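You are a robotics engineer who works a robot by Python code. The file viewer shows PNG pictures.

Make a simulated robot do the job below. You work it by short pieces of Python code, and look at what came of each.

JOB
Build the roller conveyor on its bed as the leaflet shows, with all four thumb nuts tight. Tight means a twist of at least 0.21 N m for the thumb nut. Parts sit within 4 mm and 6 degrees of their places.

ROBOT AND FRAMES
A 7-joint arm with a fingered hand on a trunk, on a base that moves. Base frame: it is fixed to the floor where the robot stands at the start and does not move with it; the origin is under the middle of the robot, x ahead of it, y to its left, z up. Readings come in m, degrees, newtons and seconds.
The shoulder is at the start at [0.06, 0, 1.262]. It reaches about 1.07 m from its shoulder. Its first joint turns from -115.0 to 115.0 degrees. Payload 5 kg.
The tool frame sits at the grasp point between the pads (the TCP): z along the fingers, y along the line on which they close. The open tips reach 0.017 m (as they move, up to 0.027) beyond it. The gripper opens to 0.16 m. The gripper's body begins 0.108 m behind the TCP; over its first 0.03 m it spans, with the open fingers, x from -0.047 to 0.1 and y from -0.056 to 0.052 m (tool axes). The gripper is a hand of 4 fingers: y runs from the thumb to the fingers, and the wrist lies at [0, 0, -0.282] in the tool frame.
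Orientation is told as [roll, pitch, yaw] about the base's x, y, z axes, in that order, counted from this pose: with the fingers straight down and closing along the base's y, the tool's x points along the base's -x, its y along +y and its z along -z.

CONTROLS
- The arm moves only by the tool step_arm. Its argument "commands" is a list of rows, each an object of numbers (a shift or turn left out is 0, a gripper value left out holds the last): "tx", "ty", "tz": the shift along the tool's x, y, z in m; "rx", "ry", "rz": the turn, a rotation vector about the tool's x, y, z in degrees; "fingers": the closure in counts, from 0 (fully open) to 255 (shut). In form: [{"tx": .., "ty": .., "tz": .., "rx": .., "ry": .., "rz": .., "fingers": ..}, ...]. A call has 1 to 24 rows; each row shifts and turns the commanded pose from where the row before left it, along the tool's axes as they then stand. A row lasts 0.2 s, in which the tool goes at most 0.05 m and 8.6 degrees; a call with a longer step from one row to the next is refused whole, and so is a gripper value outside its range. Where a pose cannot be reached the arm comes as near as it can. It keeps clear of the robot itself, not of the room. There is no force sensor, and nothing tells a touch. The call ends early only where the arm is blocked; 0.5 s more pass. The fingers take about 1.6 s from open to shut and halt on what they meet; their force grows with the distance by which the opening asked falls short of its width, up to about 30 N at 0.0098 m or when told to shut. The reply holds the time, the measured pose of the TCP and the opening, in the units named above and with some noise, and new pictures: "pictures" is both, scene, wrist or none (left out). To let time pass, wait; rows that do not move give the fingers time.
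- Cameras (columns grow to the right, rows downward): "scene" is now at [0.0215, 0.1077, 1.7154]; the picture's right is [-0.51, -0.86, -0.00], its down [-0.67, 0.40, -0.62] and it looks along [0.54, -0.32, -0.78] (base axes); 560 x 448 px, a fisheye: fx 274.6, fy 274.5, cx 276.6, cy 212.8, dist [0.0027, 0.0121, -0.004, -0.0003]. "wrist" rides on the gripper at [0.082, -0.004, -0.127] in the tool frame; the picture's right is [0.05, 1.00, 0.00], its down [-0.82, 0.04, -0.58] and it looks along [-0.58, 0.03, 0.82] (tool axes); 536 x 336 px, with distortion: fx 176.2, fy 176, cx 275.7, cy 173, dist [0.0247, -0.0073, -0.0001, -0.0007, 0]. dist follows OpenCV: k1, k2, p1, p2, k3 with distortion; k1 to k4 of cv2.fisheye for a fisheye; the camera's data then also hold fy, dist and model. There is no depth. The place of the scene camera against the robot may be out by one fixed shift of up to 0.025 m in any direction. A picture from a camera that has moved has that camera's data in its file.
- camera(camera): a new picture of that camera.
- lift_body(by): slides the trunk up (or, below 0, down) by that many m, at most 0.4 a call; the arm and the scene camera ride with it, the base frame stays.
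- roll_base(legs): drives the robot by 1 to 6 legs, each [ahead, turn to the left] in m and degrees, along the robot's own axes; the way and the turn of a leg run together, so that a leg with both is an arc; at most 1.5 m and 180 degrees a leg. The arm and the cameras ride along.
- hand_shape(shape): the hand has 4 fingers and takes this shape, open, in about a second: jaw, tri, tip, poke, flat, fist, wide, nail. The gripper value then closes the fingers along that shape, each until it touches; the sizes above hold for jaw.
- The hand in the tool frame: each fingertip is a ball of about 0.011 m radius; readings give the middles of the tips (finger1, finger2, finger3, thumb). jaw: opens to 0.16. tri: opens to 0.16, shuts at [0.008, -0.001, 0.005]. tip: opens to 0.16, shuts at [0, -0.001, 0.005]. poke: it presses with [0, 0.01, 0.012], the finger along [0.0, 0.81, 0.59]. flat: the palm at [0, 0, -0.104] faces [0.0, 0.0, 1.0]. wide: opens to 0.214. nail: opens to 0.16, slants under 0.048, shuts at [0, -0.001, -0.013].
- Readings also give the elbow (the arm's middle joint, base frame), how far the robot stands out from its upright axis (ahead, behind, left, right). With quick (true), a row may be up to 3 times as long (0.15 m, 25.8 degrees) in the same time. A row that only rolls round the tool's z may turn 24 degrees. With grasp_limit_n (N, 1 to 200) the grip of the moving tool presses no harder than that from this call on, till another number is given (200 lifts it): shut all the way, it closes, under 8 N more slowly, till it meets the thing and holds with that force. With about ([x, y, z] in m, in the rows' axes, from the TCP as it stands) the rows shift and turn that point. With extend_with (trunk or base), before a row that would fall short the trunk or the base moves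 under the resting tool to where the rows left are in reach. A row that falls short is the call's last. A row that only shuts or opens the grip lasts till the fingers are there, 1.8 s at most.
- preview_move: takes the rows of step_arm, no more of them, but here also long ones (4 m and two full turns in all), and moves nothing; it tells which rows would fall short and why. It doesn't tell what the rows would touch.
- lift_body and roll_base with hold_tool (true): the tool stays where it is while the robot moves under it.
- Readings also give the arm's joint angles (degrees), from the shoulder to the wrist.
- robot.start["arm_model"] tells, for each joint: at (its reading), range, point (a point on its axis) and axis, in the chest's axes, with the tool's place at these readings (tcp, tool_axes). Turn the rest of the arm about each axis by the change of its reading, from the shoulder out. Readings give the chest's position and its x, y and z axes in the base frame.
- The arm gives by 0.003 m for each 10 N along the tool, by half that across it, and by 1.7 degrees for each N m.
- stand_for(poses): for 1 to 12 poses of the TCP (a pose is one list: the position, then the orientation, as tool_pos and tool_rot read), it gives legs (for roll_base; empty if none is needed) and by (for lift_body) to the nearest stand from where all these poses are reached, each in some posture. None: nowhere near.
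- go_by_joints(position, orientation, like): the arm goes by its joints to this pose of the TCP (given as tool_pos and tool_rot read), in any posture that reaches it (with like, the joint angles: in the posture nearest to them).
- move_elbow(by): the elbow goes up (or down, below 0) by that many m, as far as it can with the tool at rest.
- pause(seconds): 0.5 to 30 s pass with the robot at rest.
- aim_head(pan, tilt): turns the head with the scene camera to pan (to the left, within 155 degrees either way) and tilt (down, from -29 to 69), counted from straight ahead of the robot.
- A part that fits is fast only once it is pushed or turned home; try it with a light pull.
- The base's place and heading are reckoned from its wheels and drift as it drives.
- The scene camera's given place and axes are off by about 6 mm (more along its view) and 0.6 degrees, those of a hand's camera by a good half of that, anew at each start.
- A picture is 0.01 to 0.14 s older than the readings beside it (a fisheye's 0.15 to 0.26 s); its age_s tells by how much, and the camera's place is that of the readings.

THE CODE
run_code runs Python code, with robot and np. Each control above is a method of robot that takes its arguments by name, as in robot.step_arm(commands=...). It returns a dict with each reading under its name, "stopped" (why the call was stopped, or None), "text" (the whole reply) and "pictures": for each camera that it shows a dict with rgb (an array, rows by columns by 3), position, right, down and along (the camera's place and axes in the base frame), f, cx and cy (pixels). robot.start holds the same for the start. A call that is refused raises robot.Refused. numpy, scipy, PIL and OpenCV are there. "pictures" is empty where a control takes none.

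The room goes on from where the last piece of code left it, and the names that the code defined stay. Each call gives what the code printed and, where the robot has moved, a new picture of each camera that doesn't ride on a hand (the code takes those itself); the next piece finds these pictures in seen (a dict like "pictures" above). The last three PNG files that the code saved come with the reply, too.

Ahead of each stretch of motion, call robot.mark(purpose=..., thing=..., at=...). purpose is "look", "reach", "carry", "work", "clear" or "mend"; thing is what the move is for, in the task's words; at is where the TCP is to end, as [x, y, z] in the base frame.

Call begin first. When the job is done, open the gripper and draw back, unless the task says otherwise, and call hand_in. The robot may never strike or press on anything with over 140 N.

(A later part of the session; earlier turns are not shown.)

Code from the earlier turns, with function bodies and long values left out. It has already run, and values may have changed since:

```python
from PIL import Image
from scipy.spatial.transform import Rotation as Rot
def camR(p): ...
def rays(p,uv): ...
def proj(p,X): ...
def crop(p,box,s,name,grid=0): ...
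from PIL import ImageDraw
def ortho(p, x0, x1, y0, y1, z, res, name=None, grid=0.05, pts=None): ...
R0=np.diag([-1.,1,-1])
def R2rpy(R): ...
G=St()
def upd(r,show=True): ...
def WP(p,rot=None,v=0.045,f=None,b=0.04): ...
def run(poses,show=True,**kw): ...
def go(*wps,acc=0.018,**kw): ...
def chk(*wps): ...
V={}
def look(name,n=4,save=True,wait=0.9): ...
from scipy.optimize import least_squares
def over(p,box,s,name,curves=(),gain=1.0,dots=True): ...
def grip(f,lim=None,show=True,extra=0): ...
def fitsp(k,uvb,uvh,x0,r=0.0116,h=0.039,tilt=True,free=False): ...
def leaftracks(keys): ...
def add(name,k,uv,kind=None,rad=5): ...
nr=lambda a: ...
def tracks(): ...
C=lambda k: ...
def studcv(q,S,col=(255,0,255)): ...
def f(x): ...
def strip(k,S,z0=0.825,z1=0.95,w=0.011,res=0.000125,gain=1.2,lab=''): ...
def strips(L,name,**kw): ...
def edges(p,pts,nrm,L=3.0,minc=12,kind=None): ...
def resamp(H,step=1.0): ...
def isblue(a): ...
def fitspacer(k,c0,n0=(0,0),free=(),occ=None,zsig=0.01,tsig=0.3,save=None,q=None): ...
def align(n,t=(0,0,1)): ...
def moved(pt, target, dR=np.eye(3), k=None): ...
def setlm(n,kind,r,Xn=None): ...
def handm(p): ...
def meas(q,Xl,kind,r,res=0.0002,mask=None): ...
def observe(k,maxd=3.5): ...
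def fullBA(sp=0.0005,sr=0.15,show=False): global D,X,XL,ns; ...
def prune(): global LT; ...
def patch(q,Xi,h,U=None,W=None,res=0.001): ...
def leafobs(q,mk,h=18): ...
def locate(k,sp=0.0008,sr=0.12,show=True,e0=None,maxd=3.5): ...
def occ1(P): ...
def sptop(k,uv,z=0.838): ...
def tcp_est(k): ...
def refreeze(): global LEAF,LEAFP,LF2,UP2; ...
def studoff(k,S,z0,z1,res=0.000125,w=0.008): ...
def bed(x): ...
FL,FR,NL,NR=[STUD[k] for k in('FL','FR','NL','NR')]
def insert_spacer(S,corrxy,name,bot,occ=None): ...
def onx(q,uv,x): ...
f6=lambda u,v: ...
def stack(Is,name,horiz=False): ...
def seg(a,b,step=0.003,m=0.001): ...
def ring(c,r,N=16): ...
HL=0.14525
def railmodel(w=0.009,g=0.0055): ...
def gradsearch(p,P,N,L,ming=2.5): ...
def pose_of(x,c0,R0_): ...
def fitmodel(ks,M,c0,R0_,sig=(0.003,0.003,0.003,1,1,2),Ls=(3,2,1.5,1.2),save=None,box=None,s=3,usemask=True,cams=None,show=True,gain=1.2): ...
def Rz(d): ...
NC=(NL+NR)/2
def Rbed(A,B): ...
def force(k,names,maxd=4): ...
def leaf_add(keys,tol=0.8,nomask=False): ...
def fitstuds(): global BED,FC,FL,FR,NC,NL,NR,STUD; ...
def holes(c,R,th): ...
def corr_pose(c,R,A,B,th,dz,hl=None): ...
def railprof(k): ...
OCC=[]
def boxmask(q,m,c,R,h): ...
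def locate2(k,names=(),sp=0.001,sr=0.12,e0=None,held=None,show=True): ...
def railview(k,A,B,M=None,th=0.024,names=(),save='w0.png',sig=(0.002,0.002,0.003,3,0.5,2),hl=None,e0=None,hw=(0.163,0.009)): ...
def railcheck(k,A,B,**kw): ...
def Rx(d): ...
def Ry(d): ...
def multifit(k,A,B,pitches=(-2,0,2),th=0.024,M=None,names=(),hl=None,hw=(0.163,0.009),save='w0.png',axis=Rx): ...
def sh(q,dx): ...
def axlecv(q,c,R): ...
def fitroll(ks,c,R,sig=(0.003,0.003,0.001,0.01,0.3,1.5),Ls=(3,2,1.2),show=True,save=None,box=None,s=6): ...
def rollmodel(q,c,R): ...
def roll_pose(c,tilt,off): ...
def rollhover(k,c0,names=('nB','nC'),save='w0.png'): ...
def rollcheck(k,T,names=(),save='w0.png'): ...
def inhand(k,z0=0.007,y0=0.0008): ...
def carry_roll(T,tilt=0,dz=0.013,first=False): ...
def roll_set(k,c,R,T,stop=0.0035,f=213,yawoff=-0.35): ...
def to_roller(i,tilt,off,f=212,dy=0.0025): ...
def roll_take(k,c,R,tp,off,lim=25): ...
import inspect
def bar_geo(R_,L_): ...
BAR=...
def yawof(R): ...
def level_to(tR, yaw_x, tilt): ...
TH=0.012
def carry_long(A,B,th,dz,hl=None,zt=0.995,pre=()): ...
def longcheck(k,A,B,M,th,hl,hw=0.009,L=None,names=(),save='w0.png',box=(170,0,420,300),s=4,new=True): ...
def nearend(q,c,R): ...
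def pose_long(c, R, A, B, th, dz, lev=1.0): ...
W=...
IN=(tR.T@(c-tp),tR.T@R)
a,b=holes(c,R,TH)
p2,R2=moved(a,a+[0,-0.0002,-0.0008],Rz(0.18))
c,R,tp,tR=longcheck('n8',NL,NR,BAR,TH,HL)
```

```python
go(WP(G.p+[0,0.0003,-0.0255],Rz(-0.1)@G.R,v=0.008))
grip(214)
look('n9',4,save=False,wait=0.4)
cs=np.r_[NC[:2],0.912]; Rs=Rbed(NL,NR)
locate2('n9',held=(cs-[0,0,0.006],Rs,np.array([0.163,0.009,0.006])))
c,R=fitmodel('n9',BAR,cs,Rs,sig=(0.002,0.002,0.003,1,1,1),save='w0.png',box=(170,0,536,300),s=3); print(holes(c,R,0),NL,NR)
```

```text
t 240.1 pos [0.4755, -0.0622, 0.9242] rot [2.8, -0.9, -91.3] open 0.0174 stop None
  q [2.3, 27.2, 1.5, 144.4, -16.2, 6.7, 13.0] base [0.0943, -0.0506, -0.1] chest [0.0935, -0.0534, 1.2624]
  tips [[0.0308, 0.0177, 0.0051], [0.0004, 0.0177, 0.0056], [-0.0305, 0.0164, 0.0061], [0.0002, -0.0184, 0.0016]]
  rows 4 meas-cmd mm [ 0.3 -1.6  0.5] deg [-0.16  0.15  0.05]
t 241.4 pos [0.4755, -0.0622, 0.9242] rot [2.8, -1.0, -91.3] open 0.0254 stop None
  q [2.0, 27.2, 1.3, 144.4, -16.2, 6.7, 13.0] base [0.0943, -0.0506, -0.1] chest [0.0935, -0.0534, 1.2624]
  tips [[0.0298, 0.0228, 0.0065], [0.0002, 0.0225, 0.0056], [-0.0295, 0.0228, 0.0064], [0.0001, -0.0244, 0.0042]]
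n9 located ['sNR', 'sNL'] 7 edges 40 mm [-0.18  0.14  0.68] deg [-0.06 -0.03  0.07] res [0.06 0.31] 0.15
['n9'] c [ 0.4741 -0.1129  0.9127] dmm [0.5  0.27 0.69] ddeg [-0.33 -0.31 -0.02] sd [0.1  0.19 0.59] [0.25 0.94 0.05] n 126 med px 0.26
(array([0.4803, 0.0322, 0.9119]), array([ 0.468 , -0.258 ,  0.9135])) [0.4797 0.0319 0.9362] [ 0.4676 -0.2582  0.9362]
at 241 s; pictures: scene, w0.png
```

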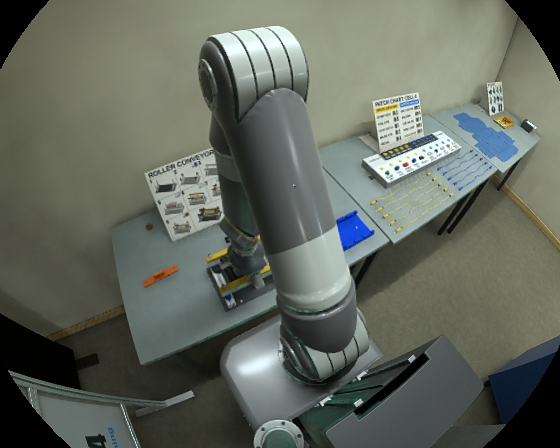

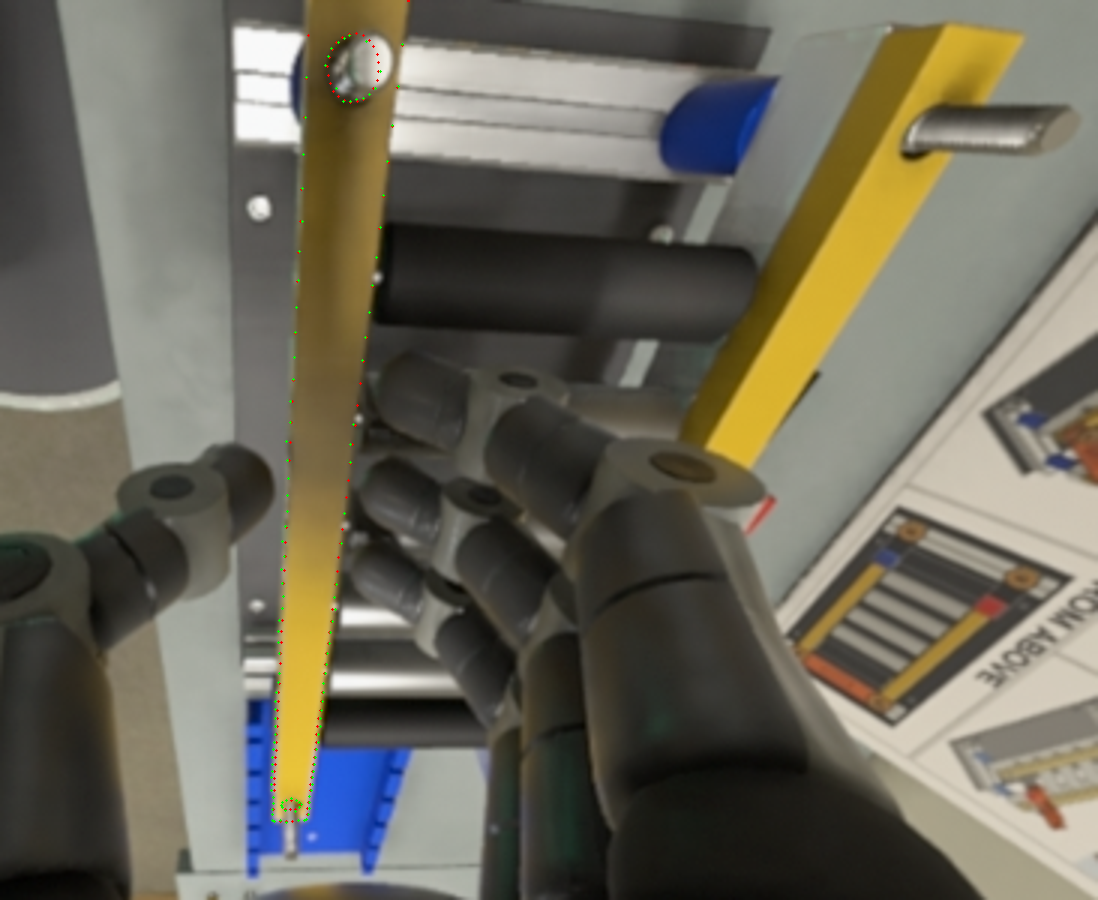

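```python
OCC.append((np.r_[NC[:2],0.906],Rs.copy(),np.array([0.163,0.009,0.007])))
ims=[over(V['m6'],(180,110,240,185),10,None,[],gain=1.8),over(V['m9'],(175,120,235,195),10,None,[],gain=1.8)]
I=Image.new('RGB',(1200,750)); I.paste(ims[0],(0,0)); I.paste(ims[1],(600,0)); I.save('w0.png')
ims=[ortho(C(k),0.67,0.75,-0.18,-0.05,z,0.0002,None,grid=0.01) for k,z in(('m6',0.805),('m6',0.83),('m8',0.83))]
I=Image.new('RGB',(ims[0].width,ims[0].height*3))
for i,m in enumerate(ims): I.paste(Image.fromarray((255*(np.array(m)/255.)**0.6).astype(np.uint8)),(0,i*m.height))
I.save('w1.png')
print([k for k in V])
```

```text
['w1', 'a1', 'a2', 'a3', 'a4', 'w0', 'a5', 'a6', 'a7', 'a8', 'a9', 'a10', 'a11', 'a12', 'a13', 'a14', 'b1', 'b2', 'b3', 'b4', 'b5', 'b6', 'c2', 'c3', 'c4', 'c5', 'c6', 'c7', 'c8', 'c9', 'c10', 'd2', 'd3', 'd4', 'd5', 'd6', 'd7', 'e1', 'e2', 'e3', 'e4', 'e5', 'e6', 'e7', 'e8', 'f1', 'f2', 'f3', 'f4', 'f5', 'f6', 'f7', 'f8', 'f9', 'g1', 'g2', 'g3', 'g4', 'g5', 'h1', 'h2', 'h3', 'h4', 'i1', 'i2', 'i3', 'i4', 'i5', 'i6', 'i7', 'i8', 'i9', 'j1', 'j2', 'j3', 'j4', 'k1', 'k2', 'k3', 'k4', 'l1', 'l2', 'l3', 'l4', 'l5', 'l6', 'm1', 'm2', 'm3', 'm4', 'm5', 'm6', 'm7', 'm8', 'm9', 'm10', 'n1', 'n2', 'n3', 'n4', 'n5', 'n6', 'n7', 'n8', 'n9']
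at 241 s; pictures: w0.png, w1.png
```

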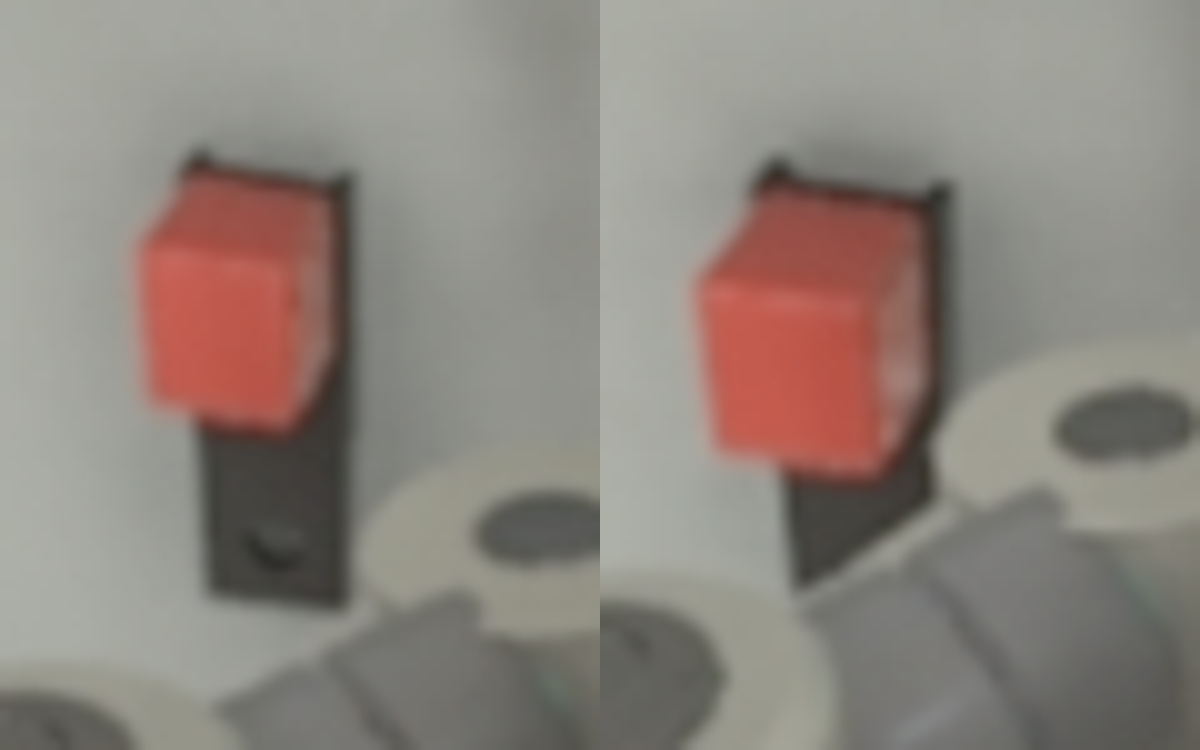

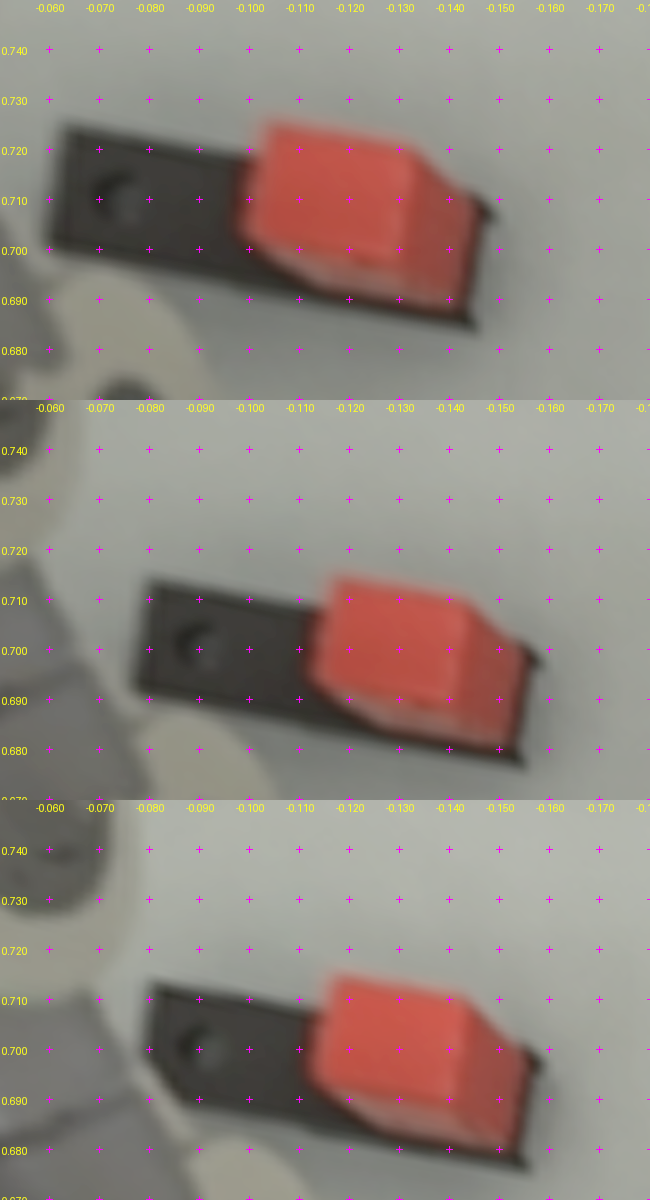

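```python
Xb=np.array([0.70,-0.115,0.82])
cand=[]
for k in V:
    try: q=C(k)
    except Exception: continue
    cc=(Xb-q['position'])@camR(q)
    if cc[2]<0.05: continue
    uv=proj(q,Xb)[0]
    if 20<uv[0]<516 and 20<uv[1]<316 and handm(V[k])[int(uv[1]),int(uv[0])]==0:
        cand.append((round(np.linalg.norm(cc),3),k,np.round(q['position'],3),np.round(uv)))
cand.sort(key=lambda a:a[0])
for a in cand[:24]: print(a)
ims=[]
for dd,k,pp,uv in cand[:12]:
    u,v=int(uv[0]),int(uv[1]); m=over(V[k],(u-45,v-45,u+45,v+45),4,None,[],gain=1.7); ImageDraw.Draw(m).text((3,3),k,fill=(255,255,0)); ims.append(m)
I=Image.new('RGB',(360*4,360*3))
for i,m in enumerate(ims): I.paste(m,(360*(i%4),360*(i//4)))
I.save('w0.png')
```

```text
(np.float64(0.276), 'a13', array([0.525, 0.008, 0.995]), array([162., 196.]))
(np.float64(0.287), 'e6', array([ 0.595, -0.038,  1.076]), array([348., 115.]))
(np.float64(0.292), 'e5', array([ 0.593, -0.038,  1.081]), array([347., 114.]))
(np.float64(0.301), 'e4', array([ 0.595, -0.038,  1.091]), array([344., 112.]))
(np.float64(0.305), 'm8', array([ 0.601, -0.254,  1.072]), array([203., 153.]))
(np.float64(0.312), 'm7', array([ 0.6  , -0.255,  1.081]), array([205., 151.]))
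(np.float64(0.314), 'f9', array([ 0.473, -0.026,  1.017]), array([466., 132.]))
(np.float64(0.315), 'i9', array([ 0.455, -0.096,  1.017]), array([224., 228.]))
(np.float64(0.316), 'm6', array([ 0.602, -0.254,  1.086]), array([206., 148.]))
(np.float64(0.317), 'j4', array([ 0.453, -0.138,  1.019]), array([248., 221.]))
(np.float64(0.323), 'k4', array([ 0.452, -0.179,  1.017]), array([270., 216.]))
(np.float64(0.324), 'j3', array([ 0.453, -0.14 ,  1.027]), array([246., 218.]))
(np.float64(0.33), 'k3', array([ 0.452, -0.18 ,  1.027]), array([268., 212.]))
(np.float64(0.335), 'l4', array([ 0.451, -0.179,  1.034]), array([310., 215.]))
(np.float64(0.335), 'l5', array([ 0.451, -0.179,  1.034]), array([310., 215.]))
(np.float64(0.336), 'l6', array([ 0.451, -0.179,  1.035]), array([310., 215.]))
(np.float64(0.337), 'a12', array([0.525, 0.008, 1.08 ]), array([183., 160.]))
(np.float64(0.344), 'a8', array([0.546, 0.012, 1.101]), array([186., 168.]))
(np.float64(0.346), 'a9', array([0.537, 0.01 , 1.098]), array([185., 160.]))
(np.float64(0.346), 'a10', array([0.538, 0.01 , 1.098]), array([185., 160.]))
(np.float64(0.346), 'f8', array([ 0.472, -0.027,  1.064]), array([437., 117.]))
(np.float64(0.349), 'a11', array([0.524, 0.01 , 1.095]), array([184., 148.]))
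(np.float64(0.35), 'a7', array([0.546, 0.012, 1.107]), array([187., 166.]))
(np.float64(0.351), 'f7', array([ 0.473, -0.031,  1.075]), array([432., 118.]))
at 241 s; pictures: w0.png
```

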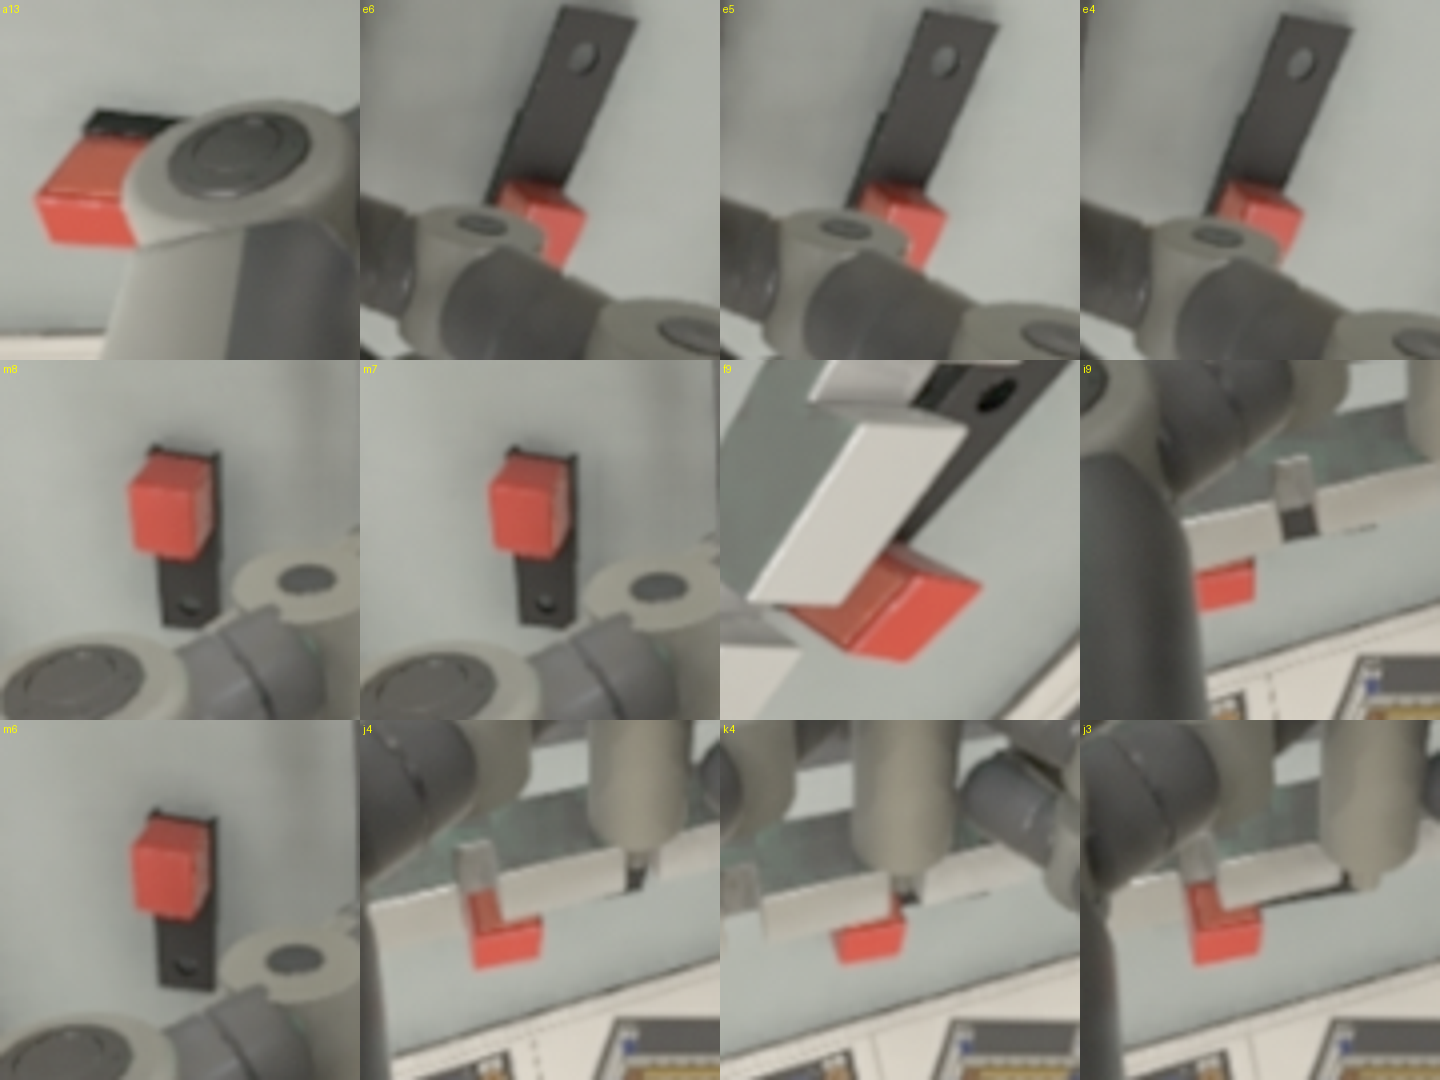

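```python
cd={k:uv for dd,k,pp,uv in cand}; pos={k:(360*(i%4),360*(i//4)) for i,(dd,k,pp,uv) in enumerate(cand[:12])}
def P4(k,X,Y): return (int(cd[k][0])-45+(X-pos[k][0])/4-0.5, int(cd[k][1])-45+(Y-pos[k][1])/4-0.5)
def P10(X,Y): return (180+X/10-0.5,110+Y/10-0.5)
def tri2(obs):
    A=np.zeros((3,3));b=np.zeros(3)
    for k,uv in obs:
        q=C(k); d=np.array(rays(q,np.array([uv]))).reshape(3); d/=np.linalg.norm(d); Pm=np.eye(3)-np.outer(d,d); A+=Pm; b+=Pm@q['position']
    X=np.linalg.solve(A,b); return X,[np.round(proj(C(k),X)[0]-uv,1).tolist() for k,uv in obs]
pts={
'top far-right':[('m6',P10(141,245)),('f9',P4('f9',907,662)),('j4',P4('j4',477,969)),('a13',P4('a13',51,243))],
'top near-right':[('m6',P10(293,262)),('f9',P4('f9',848,652)),('a13',P4('a13',36,200))],
'top far-left':[('m6',P10(152,408)),('f9',P4('f9',984,586)),('j4',P4('j4',541,954)),('e6',P4('e6',587,213))],
'top near-left':[('m6',P10(290,435)),('f9',P4('f9',925,572)),('e6',P4('e6',538,203))],
'hole':[('m6',P10(275,545)),('f9',P4('f9',996,395)),('e6',P4('e6',584,58))],
'plate far-left':[('m6',P10(208,597)),('e6',P4('e6',637,20))],
'plate near-left':[('m6',P10(348,610)),('e6',P4('e6',563,6))]}
for n,o in pts.items(): print(n,*tri2(o))
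```

```text
top far-right [ 0.7066 -0.1465  0.8375] [[-0.1, 0.3], [-0.4, 0.1], [-0.2, 0.1], [0.3, -0.1]]
top near-right [ 0.6868 -0.1432  0.8372] [[-0.8, 0.6], [-0.6, 0.2], [-0.4, -0.8]]
top far-left [ 0.7111 -0.1203  0.8373] [[0.2, -0.2], [-0.4, -0.3], [0.0, 0.5], [0.1, -0.0]]
top near-left [ 0.6918 -0.1161  0.8384] [[-0.4, -0.2], [0.7, 0.2], [-0.7, -0.3]]
hole [ 0.7088 -0.0768  0.8096] [[0.1, 0.1], [-0.5, 0.0], [0.3, 0.1]]
plate far-left [ 0.7231 -0.0656  0.8092] [[0.1, -0.0], [0.2, -0.0]]
plate near-left [ 0.6985 -0.0616  0.8081] [[0.3, -0.1], [0.4, -0.0]]
at 241 s; pictures: none, as the robot has not moved
```

```python
for k in ('a1','a5','a7','a9','a13','a14','b1','b2','b6','c2'):
    print(k,V[k].get('tips',np.zeros(0)).round(3).tolist())
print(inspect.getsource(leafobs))
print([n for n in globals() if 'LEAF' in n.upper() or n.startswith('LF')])
crop(V['a9'],(0,0,536,336),2,'w0.png')
```

```text
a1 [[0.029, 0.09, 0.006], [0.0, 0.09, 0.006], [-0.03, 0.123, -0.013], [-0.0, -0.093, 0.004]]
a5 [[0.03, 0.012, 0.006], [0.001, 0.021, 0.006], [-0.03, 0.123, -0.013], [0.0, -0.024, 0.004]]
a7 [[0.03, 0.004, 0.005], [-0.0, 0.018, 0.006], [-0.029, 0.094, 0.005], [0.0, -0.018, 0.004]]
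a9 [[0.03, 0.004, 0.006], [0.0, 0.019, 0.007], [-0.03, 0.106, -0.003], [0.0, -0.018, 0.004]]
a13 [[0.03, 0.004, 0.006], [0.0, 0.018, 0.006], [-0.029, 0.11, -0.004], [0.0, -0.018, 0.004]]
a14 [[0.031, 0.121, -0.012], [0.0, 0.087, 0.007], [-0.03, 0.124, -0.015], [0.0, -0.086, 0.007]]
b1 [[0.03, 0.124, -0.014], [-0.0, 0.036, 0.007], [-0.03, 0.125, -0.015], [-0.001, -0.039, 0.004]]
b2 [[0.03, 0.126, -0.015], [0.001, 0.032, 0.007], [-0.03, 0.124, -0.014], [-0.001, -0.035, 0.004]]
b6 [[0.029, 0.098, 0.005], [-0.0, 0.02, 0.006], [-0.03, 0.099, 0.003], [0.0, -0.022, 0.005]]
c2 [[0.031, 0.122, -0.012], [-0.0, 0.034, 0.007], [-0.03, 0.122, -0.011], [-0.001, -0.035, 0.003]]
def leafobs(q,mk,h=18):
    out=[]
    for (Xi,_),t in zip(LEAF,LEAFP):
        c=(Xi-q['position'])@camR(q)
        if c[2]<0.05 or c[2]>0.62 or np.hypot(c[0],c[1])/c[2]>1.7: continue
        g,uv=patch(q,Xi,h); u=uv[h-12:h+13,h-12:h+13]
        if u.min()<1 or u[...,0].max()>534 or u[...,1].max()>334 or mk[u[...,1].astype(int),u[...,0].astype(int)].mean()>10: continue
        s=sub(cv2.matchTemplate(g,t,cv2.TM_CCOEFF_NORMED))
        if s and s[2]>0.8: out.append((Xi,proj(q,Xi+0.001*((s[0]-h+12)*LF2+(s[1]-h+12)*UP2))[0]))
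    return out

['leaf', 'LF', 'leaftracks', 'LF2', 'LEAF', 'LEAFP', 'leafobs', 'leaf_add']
at 241 s; pictures: w0.png
```

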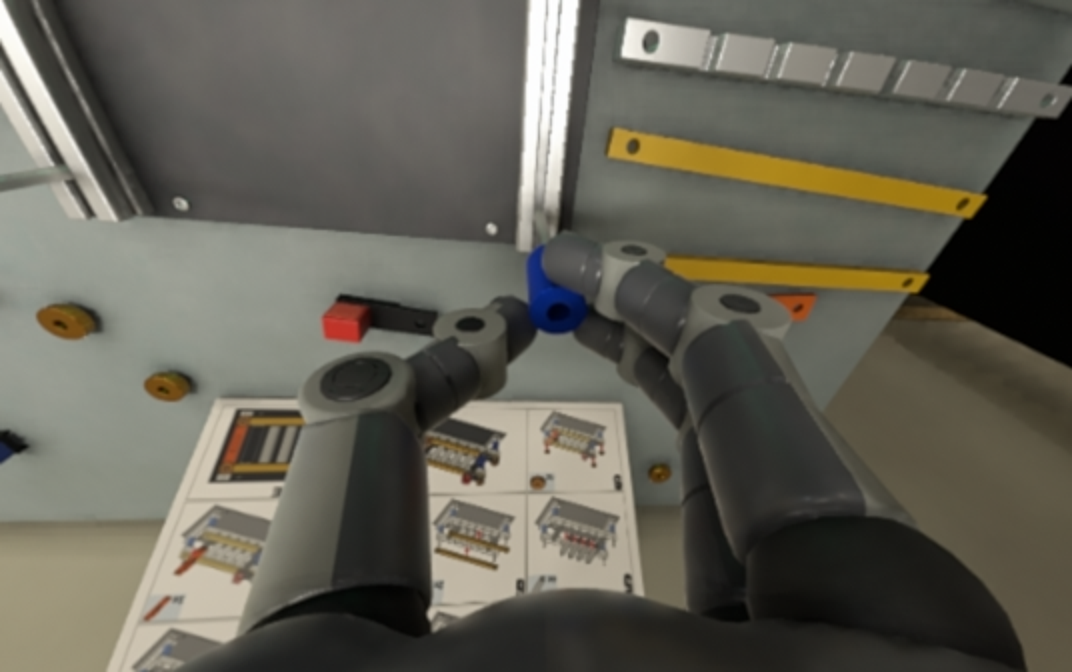

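```python
cR=np.array([0.699,-0.1315,0.8375]); yR=79.8
pg=cR+[0,0,-0.006]
robot.mark(purpose='clear',thing='yellow bar',at=(G.p+[0,0,0.05]).tolist())
robot.mark(purpose='reach',thing='red sensor bracket',at=pg.tolist())
W=[WP(G.p+[0,0,0.018],v=0.02,b=0.01),WP([G.p[0]+0.005,G.p[1]-0.002,0.975],b=0.025),WP([pg[0],pg[1],0.975],[3,0,yR-180],f=203,b=0.04),WP(pg+[0,0,0.06],b=0.01),WP(pg+[0,0,0.03],v=0.02)]
chk(*W); go(*W)
look('o1',4)
locate2('o1',('nA','nB','nC')); tp,tR=tcp_est('o1'); print(tp)
```

```text
12 rows: every row is in reach
fingertips at the last pose, as now bent (base frame): [[0.727, -0.108, 0.855], [0.722, -0.138, 0.856], [0.717, -0.167, 0.857], [0.675, -0.129, 0.856]]
t 244.2 pos [0.698, -0.1341, 0.8594] rot [2.8, -0.3, -100.2] open 0.0309 stop None
  q [12.5, 51.0, 5.5, 102.5, -18.5, 28.0, 4.0] base [0.0943, -0.0506, -0.1] chest [0.0936, -0.0534, 1.2626]
  tips [[0.0299, 0.0254, 0.0064], [-0.0001, 0.0268, 0.006], [-0.0299, 0.0262, 0.0076], [0.0001, -0.0292, 0.003]]
  rows 12 meas-cmd mm [-1.  -2.6 -2.1] deg [-0.26  0.25 -0.  ]
o1 located ['nC'] 4 edges 38 mm [-0.06 -0.11 -0.23] deg [-0.14  0.07  0.11] res [0.14] 0.24
[ 0.6964 -0.1323  0.8614]
at 244 s; pictures: scene, w_o1.png
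```

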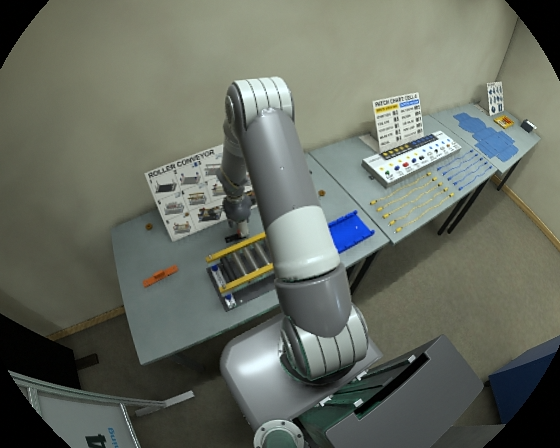

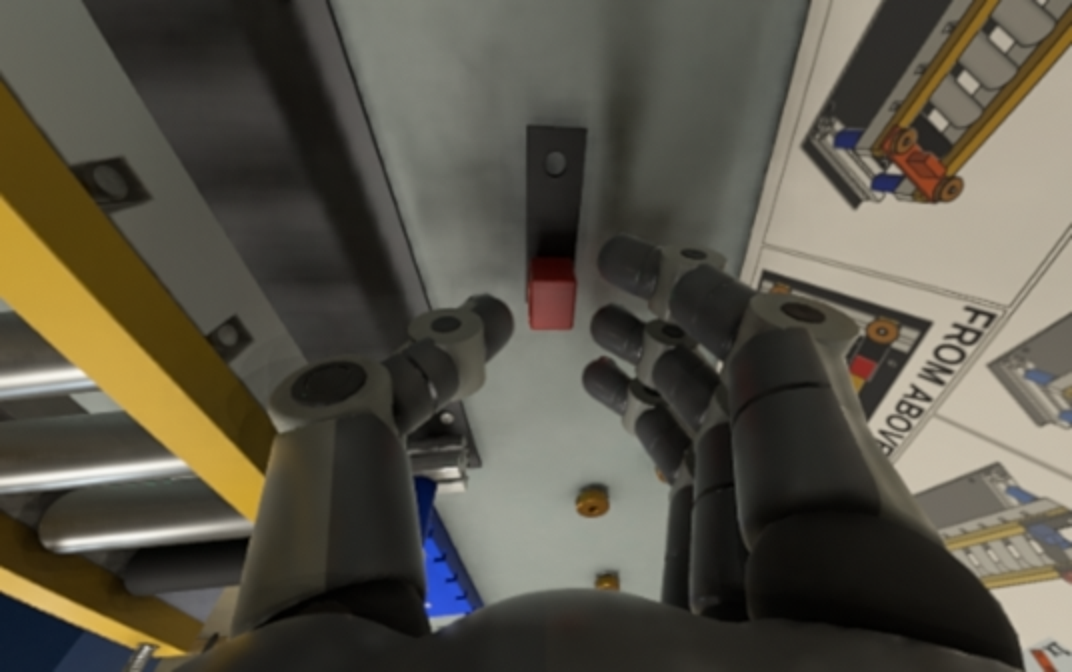

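```python
def rectm(x0,x1,y0,y1,z,sides='abcd',st=0.002):
    S={'a':seg([x0,y0,z],[x1,y0,z],st),'b':seg([x0,y1,z],[x1,y1,z],st),'c':seg([x0,y0,z],[x0,y1,z],st),'d':seg([x1,y0,z],[x1,y1,z],st)}
    return np.concatenate([S[s] for s in sides])
def brmodel(hb=0.0285,x0=-0.069,x1=-0.042,w=0.0125,e=0.013,bw=0.010,r=0.005):
    return np.r_[rectm(-0.040,e,-w,w,0,'abd'),ring([0,0,0],r,20),rectm(x0,x1,-bw,bw,hb)]
BRK=brmodel()
c,R=fitmodel(['o1'],BRK,[0.7088,-0.0768,0.809],Rz(yR),sig=(0.003,0.003,0.001,0.3,0.3,2),save='w0.png',box=(240,50,320,180),s=8,gain=2.0,usemask=False)
print(tR.T@(c-tp))
over(V['o1'],(0,30,160,280),4,'w1.png',[],gain=2.0)
```

```text
['o1'] c [ 0.7079 -0.0758  0.8131] dmm [-0.87  1.01  4.07] ddeg [-0.01  0.29  0.92] sd [0.1  0.11 0.36] [0.29 0.26 0.2 ] n 116 med px 0.21
[ 0.0581 -0.0008  0.0478]
at 244 s; pictures: w0.png, w1.png
```

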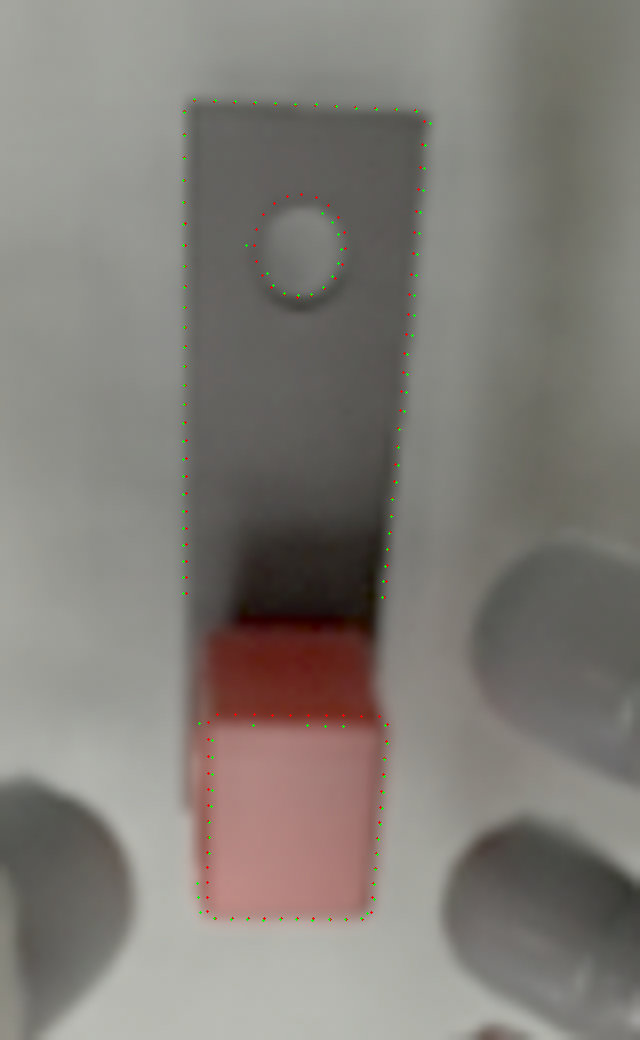

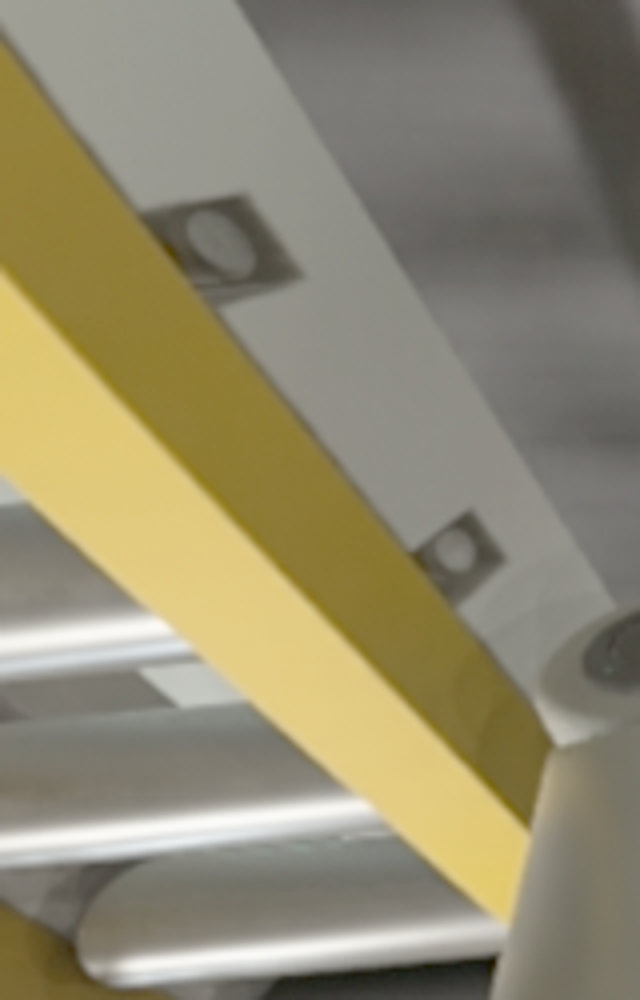

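```python
def fitparam(ks,fn,p0,sp,Ls=(2.5,2,1.5,1.2),usemask=True,vis_fn=None,save=None,s=6,gain=1.8,ming=2.0):
    p=np.array(p0,float); p0=p.copy(); sp=np.array(sp,float)
    qs={k:C(k) for k in ks}; mk={k:handm(V[k]) if usemask is True or (usemask and k in usemask) else np.zeros((336,536),np.uint8) for k in ks}
    for L in Ls:
        dat=[]
        for k in ks:
            q=qs[k]; M=fn(p,q); X3=M[:,:3]; P=proj(q,X3); T=proj(q,X3+1e-4*M[:,3:])-P; T/=np.linalg.norm(T,axis=1)[:,None]; N=np.c_[T[:,1],-T[:,0]]
            ii=np.where((P[:,0]>3)&(P[:,0]<532)&(P[:,1]>3)&(P[:,1]<332))[0]; ii=ii[mk[k][P[ii,1].astype(int),P[ii,0].astype(int)]==0]
            if vis_fn: ii=ii[vis_fn(p,q,X3[ii],k)]
            E,ok,g=gradsearch(q,P[ii],N[ii],L,ming); dat.append((q,ii[ok],E[ok],N[ii[ok]],np.minimum(1,g[ok]/12)))
        def f(x):
            r=np.concatenate([((proj(q,fn(x,q)[i,:3])-E)*N).sum(1)*w/0.5 for q,i,E,N,w in dat]); r=r/np.sqrt(np.sqrt(1+(r/0.7)**2))
            return np.r_[r,(x-p0)/sp]
        sol=least_squares(f,p,x_scale=sp); p=sol.x
    sd=np.sqrt(np.diag(np.linalg.inv(sol.jac.T@sol.jac))); print('p',np.round(p,4).tolist(),'sd',np.round(sd,4).tolist(),'med',round(np.median(abs(sol.fun[:-len(p)]))*0.5,2))
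    if save:
        ims=[]
        for q,i,E,N,w in dat[:4]:
            P=proj(q,fn(p,q)[:,:3]); b=(max(0,int(P[:,0].min())-8),max(0,int(P[:,1].min())-8),min(536,int(P[:,0].max())+8),min(336,int(P[:,1].max())+8))
            ims.append(over(q,b,s,None,[(P,(255,0,0)),(E,(0,255,0))],gain=gain))
        I=Image.new('RGB',(sum(m.width for m in ims),max(m.height for m in ims))); x=0
        for m in ims: I.paste(m,(x,0)); x+=m.width
        I.save(save)
    return p
def segn(a,b,n):
    a=np.array(a,float);b=np.array(b,float);t=(b-a)/np.linalg.norm(b-a); s=np.linspace(0.08,0.92,n)[:,None]; return np.c_[a+s*(b-a),np.tile(t,(n,1))]
def brlocal(hb,x0,x1,w,e,bw,r):
    return np.r_[segn([-0.028,-w,0],[e,-w,0],14),segn([-0.028,w,0],[e,w,0],14),segn([e,-w,0],[e,w,0],10),ring([0,0,0],r,20),
      segn([x0,-bw,hb],[x1,-bw,hb],10),segn([x0,bw,hb],[x1,bw,hb],10),segn([x0,-bw,hb],[x0,bw,hb],8),segn([x1,-bw,hb],[x1,bw,hb],8)]
def brf(p,q):
    M=brlocal(*p[4:11]); R=Rz(p[3]); return np.c_[p[:3]+M[:,:3]@R.T,M[:,3:]@R.T]
pb=fitparam(['o1','m6','e6','e4','m7','m8'],brf,[0.7085,-0.0765,0.8095,80.5,0.0285,-0.069,-0.042,0.013,0.014,0.010,0.005],[.002,.002,.002,2,.002,.002,.002,.001,.002,.001,.0003],usemask=('e6','e4','m7','m8'),save='w0.png',s=7)
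```

```text
p [0.7083, -0.0769, 0.8093, 79.9528, 0.0292, -0.0702, -0.0429, 0.0133, 0.0139, 0.0109, 0.0044] sd [0.0001, 0.0001, 0.0003, 0.1354, 0.0003, 0.0002, 0.0002, 0.0001, 0.0001, 0.0001, 0.0001] med 0.16
at 244 s; pictures: w0.png
```

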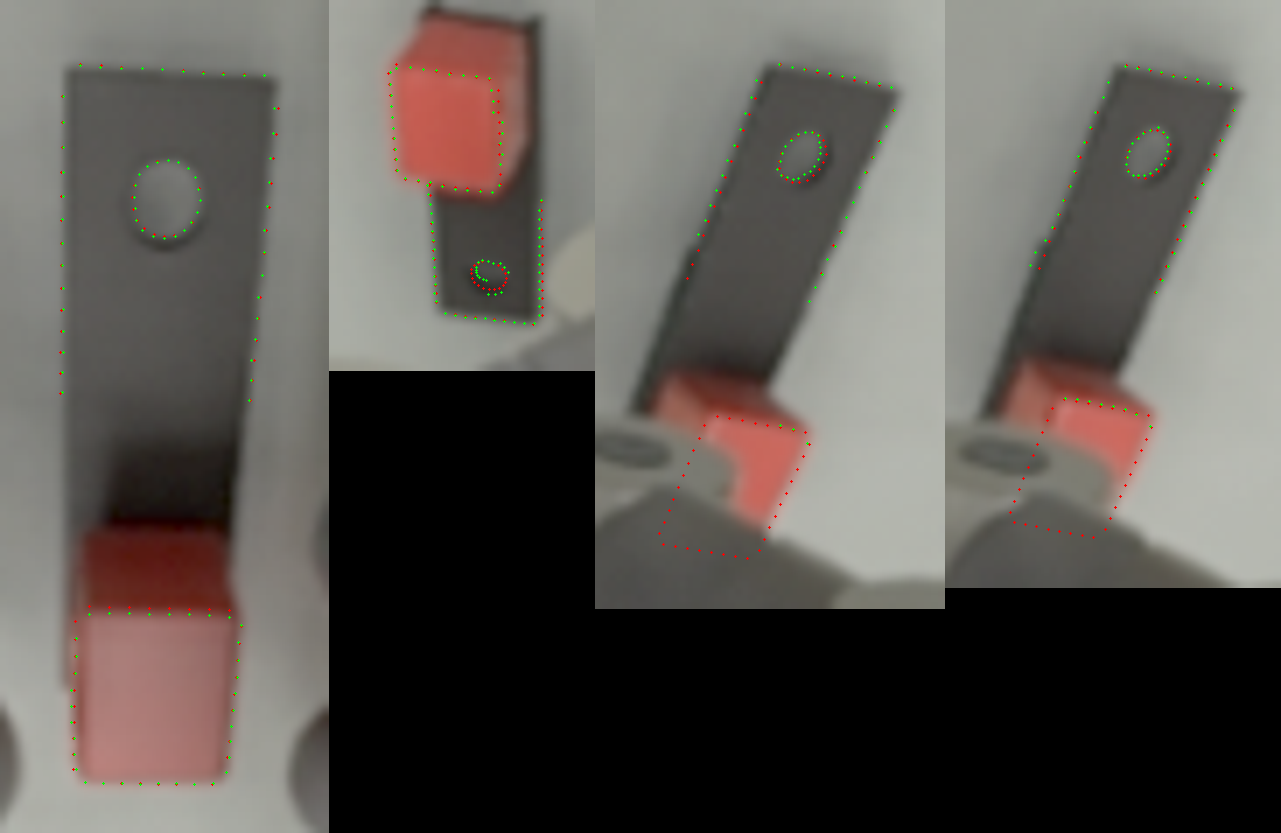

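```python
BRK=brlocal(0.0292,-0.0697,-0.0424,0.0132,0.0143,0.0108,0.0048)
BRK=np.r_[BRK[:38],BRK[58:]]   # without the hole's rim
c,R=fitmodel(['o1'],BRK,pb[:3],Rz(pb[3]),sig=(0.002,0.002,0.0005,0.3,0.3,2),usemask=False)
def to_block(c,R,tp,tR,f=210):
    Rc,Rt=level_to(tR,yawof(R),3)
    tgt=c+R@np.array([-0.056,0,0.0232])-Rt[:,1]*0.0002
    pc=G.p+(tgt-tp)
    go(WP([pc[0],pc[1],G.p[2]-0.010],Rc,f=f,v=0.012,b=0.004),WP(pc,v=0.009))
to_block(c,R,tp,tR)
grip(255,15); upd(robot.pause(seconds=1.2))
look('o2',3,save=False,wait=0.2); locate2('o2',('nB','nC')); tp,tR=tcp_est('o2')
c,R=fitmodel('o2',BRK,c,R,sig=(0.002,0.002,0.001,1,1,2),save='w0.png',box=(200,40,380,220),s=6,gain=1.8)
print(tp,tR.T@(c-tp),np.array(G.last['tool_pos'])-G.p)
```

```text
['o1'] c [ 0.7081 -0.0774  0.8094] dmm [-0.14 -0.54  0.04] ddeg [ 0.12 -0.05  0.18] sd [0.11 0.12 0.33] [0.29 0.28 0.22] n 73 med px 0.16
t 245.5 pos [0.7015, -0.1349, 0.8328] rot [3.0, 0.0, -100.0] open 0.0291 stop None
  q [12.7, 54.8, 5.4, 100.6, -17.9, 25.5, 4.4] base [0.0943, -0.0506, -0.1] chest [0.0935, -0.0534, 1.2625]
  tips [[0.03, 0.0242, 0.0064], [0.0004, 0.025, 0.0062], [-0.0297, 0.0245, 0.0062], [-0.0002, -0.0274, 0.0049]]
  rows 4 meas-cmd mm [ 0.6 -3.1  0.3] deg [-0.5   0.32  0.03]
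t 246.6 pos [0.7014, -0.135, 0.8328] rot [3.1, 0.1, -100.1] open 0.0147 stop None
  q [12.7, 54.8, 5.4, 100.7, -17.9, 25.5, 4.4] base [0.0943, -0.0506, -0.1] chest [0.0935, -0.0534, 1.2625]
  tips [[0.03, 0.013, 0.0069], [0.0001, 0.0209, 0.0061], [-0.03, 0.0131, 0.0067], [0.0, -0.0232, 0.0038]]
t 247.8 pos [0.7013, -0.1349, 0.833] rot [3.1, 0.1, -100.1] open 0.0103 stop None
  q [12.7, 54.8, 5.4, 100.7, -17.9, 25.5, 4.4] base [0.0943, -0.0506, -0.1] chest [0.0935, -0.0534, 1.2625]
  tips [[0.0303, 0.0032, 0.0031], [0.0001, 0.0233, 0.0069], [-0.03, 0.0016, 0.0037], [0.0, -0.0167, 0.0033]]
o2 located [] 2 edges 28 mm [-0.12  0.55  0.18] deg [0.05 0.06 0.05] res [] 0.42
['o2'] c [ 0.7081 -0.0775  0.8104] dmm [-0.02 -0.06  1.02] ddeg [ 0.11 -0.06  1.34] sd [1.98 0.34 0.9 ] [1.   1.   0.91] n 13 med px 0.12
[ 0.6992 -0.1328  0.8332] [ 0.056  -0.0021  0.0228] [ 0.0004 -0.0031  0.0005]
at 248 s; pictures: scene, w0.png
```

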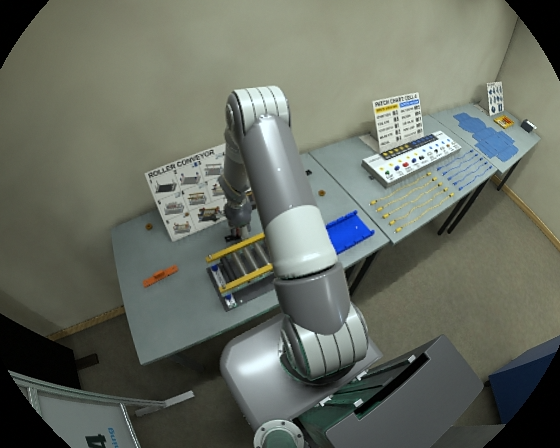

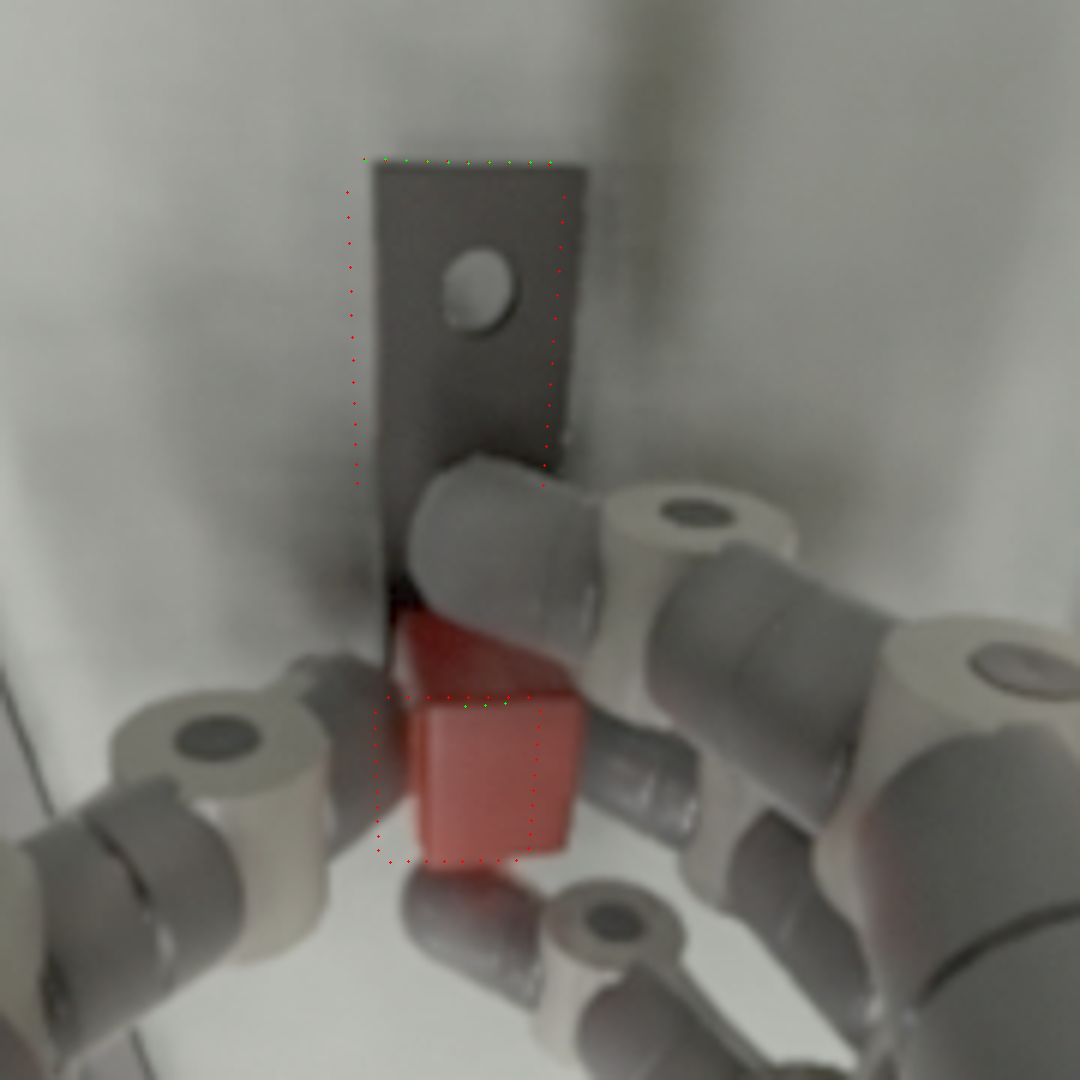

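```python
BRK2=brlocal(0.0292,-0.0697,-0.0424,0.0132,0.0143,0.0108,0.0048)
BRK2=np.r_[BRK2[4:14],BRK2[18:38],BRK2[58:]]
best=None
c0=np.array([0.7081,-0.0775,0.8104]); R00=Rz(80.1)
for roll in (-14,-10,-6,6,10,14):
    Rr=R00@Rx(roll); cc=c0+tR[:,1]*0.0028+[0,0,0.001]
    c_,R_=fitmodel('o2',BRK2,cc,Rr,sig=(0.002,0.002,0.002,3,3,2),usemask=False,show=False,Ls=(3,2,1.5,1.2))
    q=C('o2'); X3=c_+BRK2[:,:3]@R_.T; P=proj(q,X3); T=proj(q,X3+1e-4*BRK2[:,3:]@R_.T)-P; T/=np.linalg.norm(T,axis=1)[:,None]; N=np.c_[T[:,1],-T[:,0]]
    E,ok,g=gradsearch(q,P,N,0.7); sc_=np.sqrt(g[ok]).sum(); print(roll,round(sc_),c_,R2rpy(R_@R0))
    if best is None or sc_>best[0]: best=(sc_,c_,R_)
c,R=fitmodel('o2',BRK2,best[1],best[2],sig=(0.002,0.002,0.002,3,3,2),usemask=False,save='w0.png',box=(230,50,330,200),s=7,gain=1.8)
print(R2rpy(R@R0),tR.T@(c-tp))
```

```text
-14 194 [ 0.7104 -0.0776  0.8123] [-17.2018  -0.5163  80.9343]
-10 170 [ 0.7106 -0.0778  0.8116] [-11.1702   0.1596  81.6202]
-6 177 [ 0.7106 -0.0778  0.8118] [-8.6943 -0.1133 81.4549]
6 263 [ 0.7109 -0.0777  0.8123] [ 7.5368 -1.9463 81.0023]
10 264 [ 0.7109 -0.0776  0.8123] [ 8.3211 -2.097  80.7418]
14 253 [ 0.7109 -0.0777  0.8123] [ 9.0517 -2.2014 80.5558]
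['o2'] c [ 0.7109 -0.0776  0.8123] dmm [ 0.01 -0.    0.  ] ddeg [ 0.03 -0.34  0.12] sd [0.1  0.12 0.43] [0.69 0.92 0.4 ] n 66 med px 0.17
[ 7.9878 -2.1794 80.8707] [0.0563 0.0008 0.021 ]
at 248 s; pictures: w0.png
```

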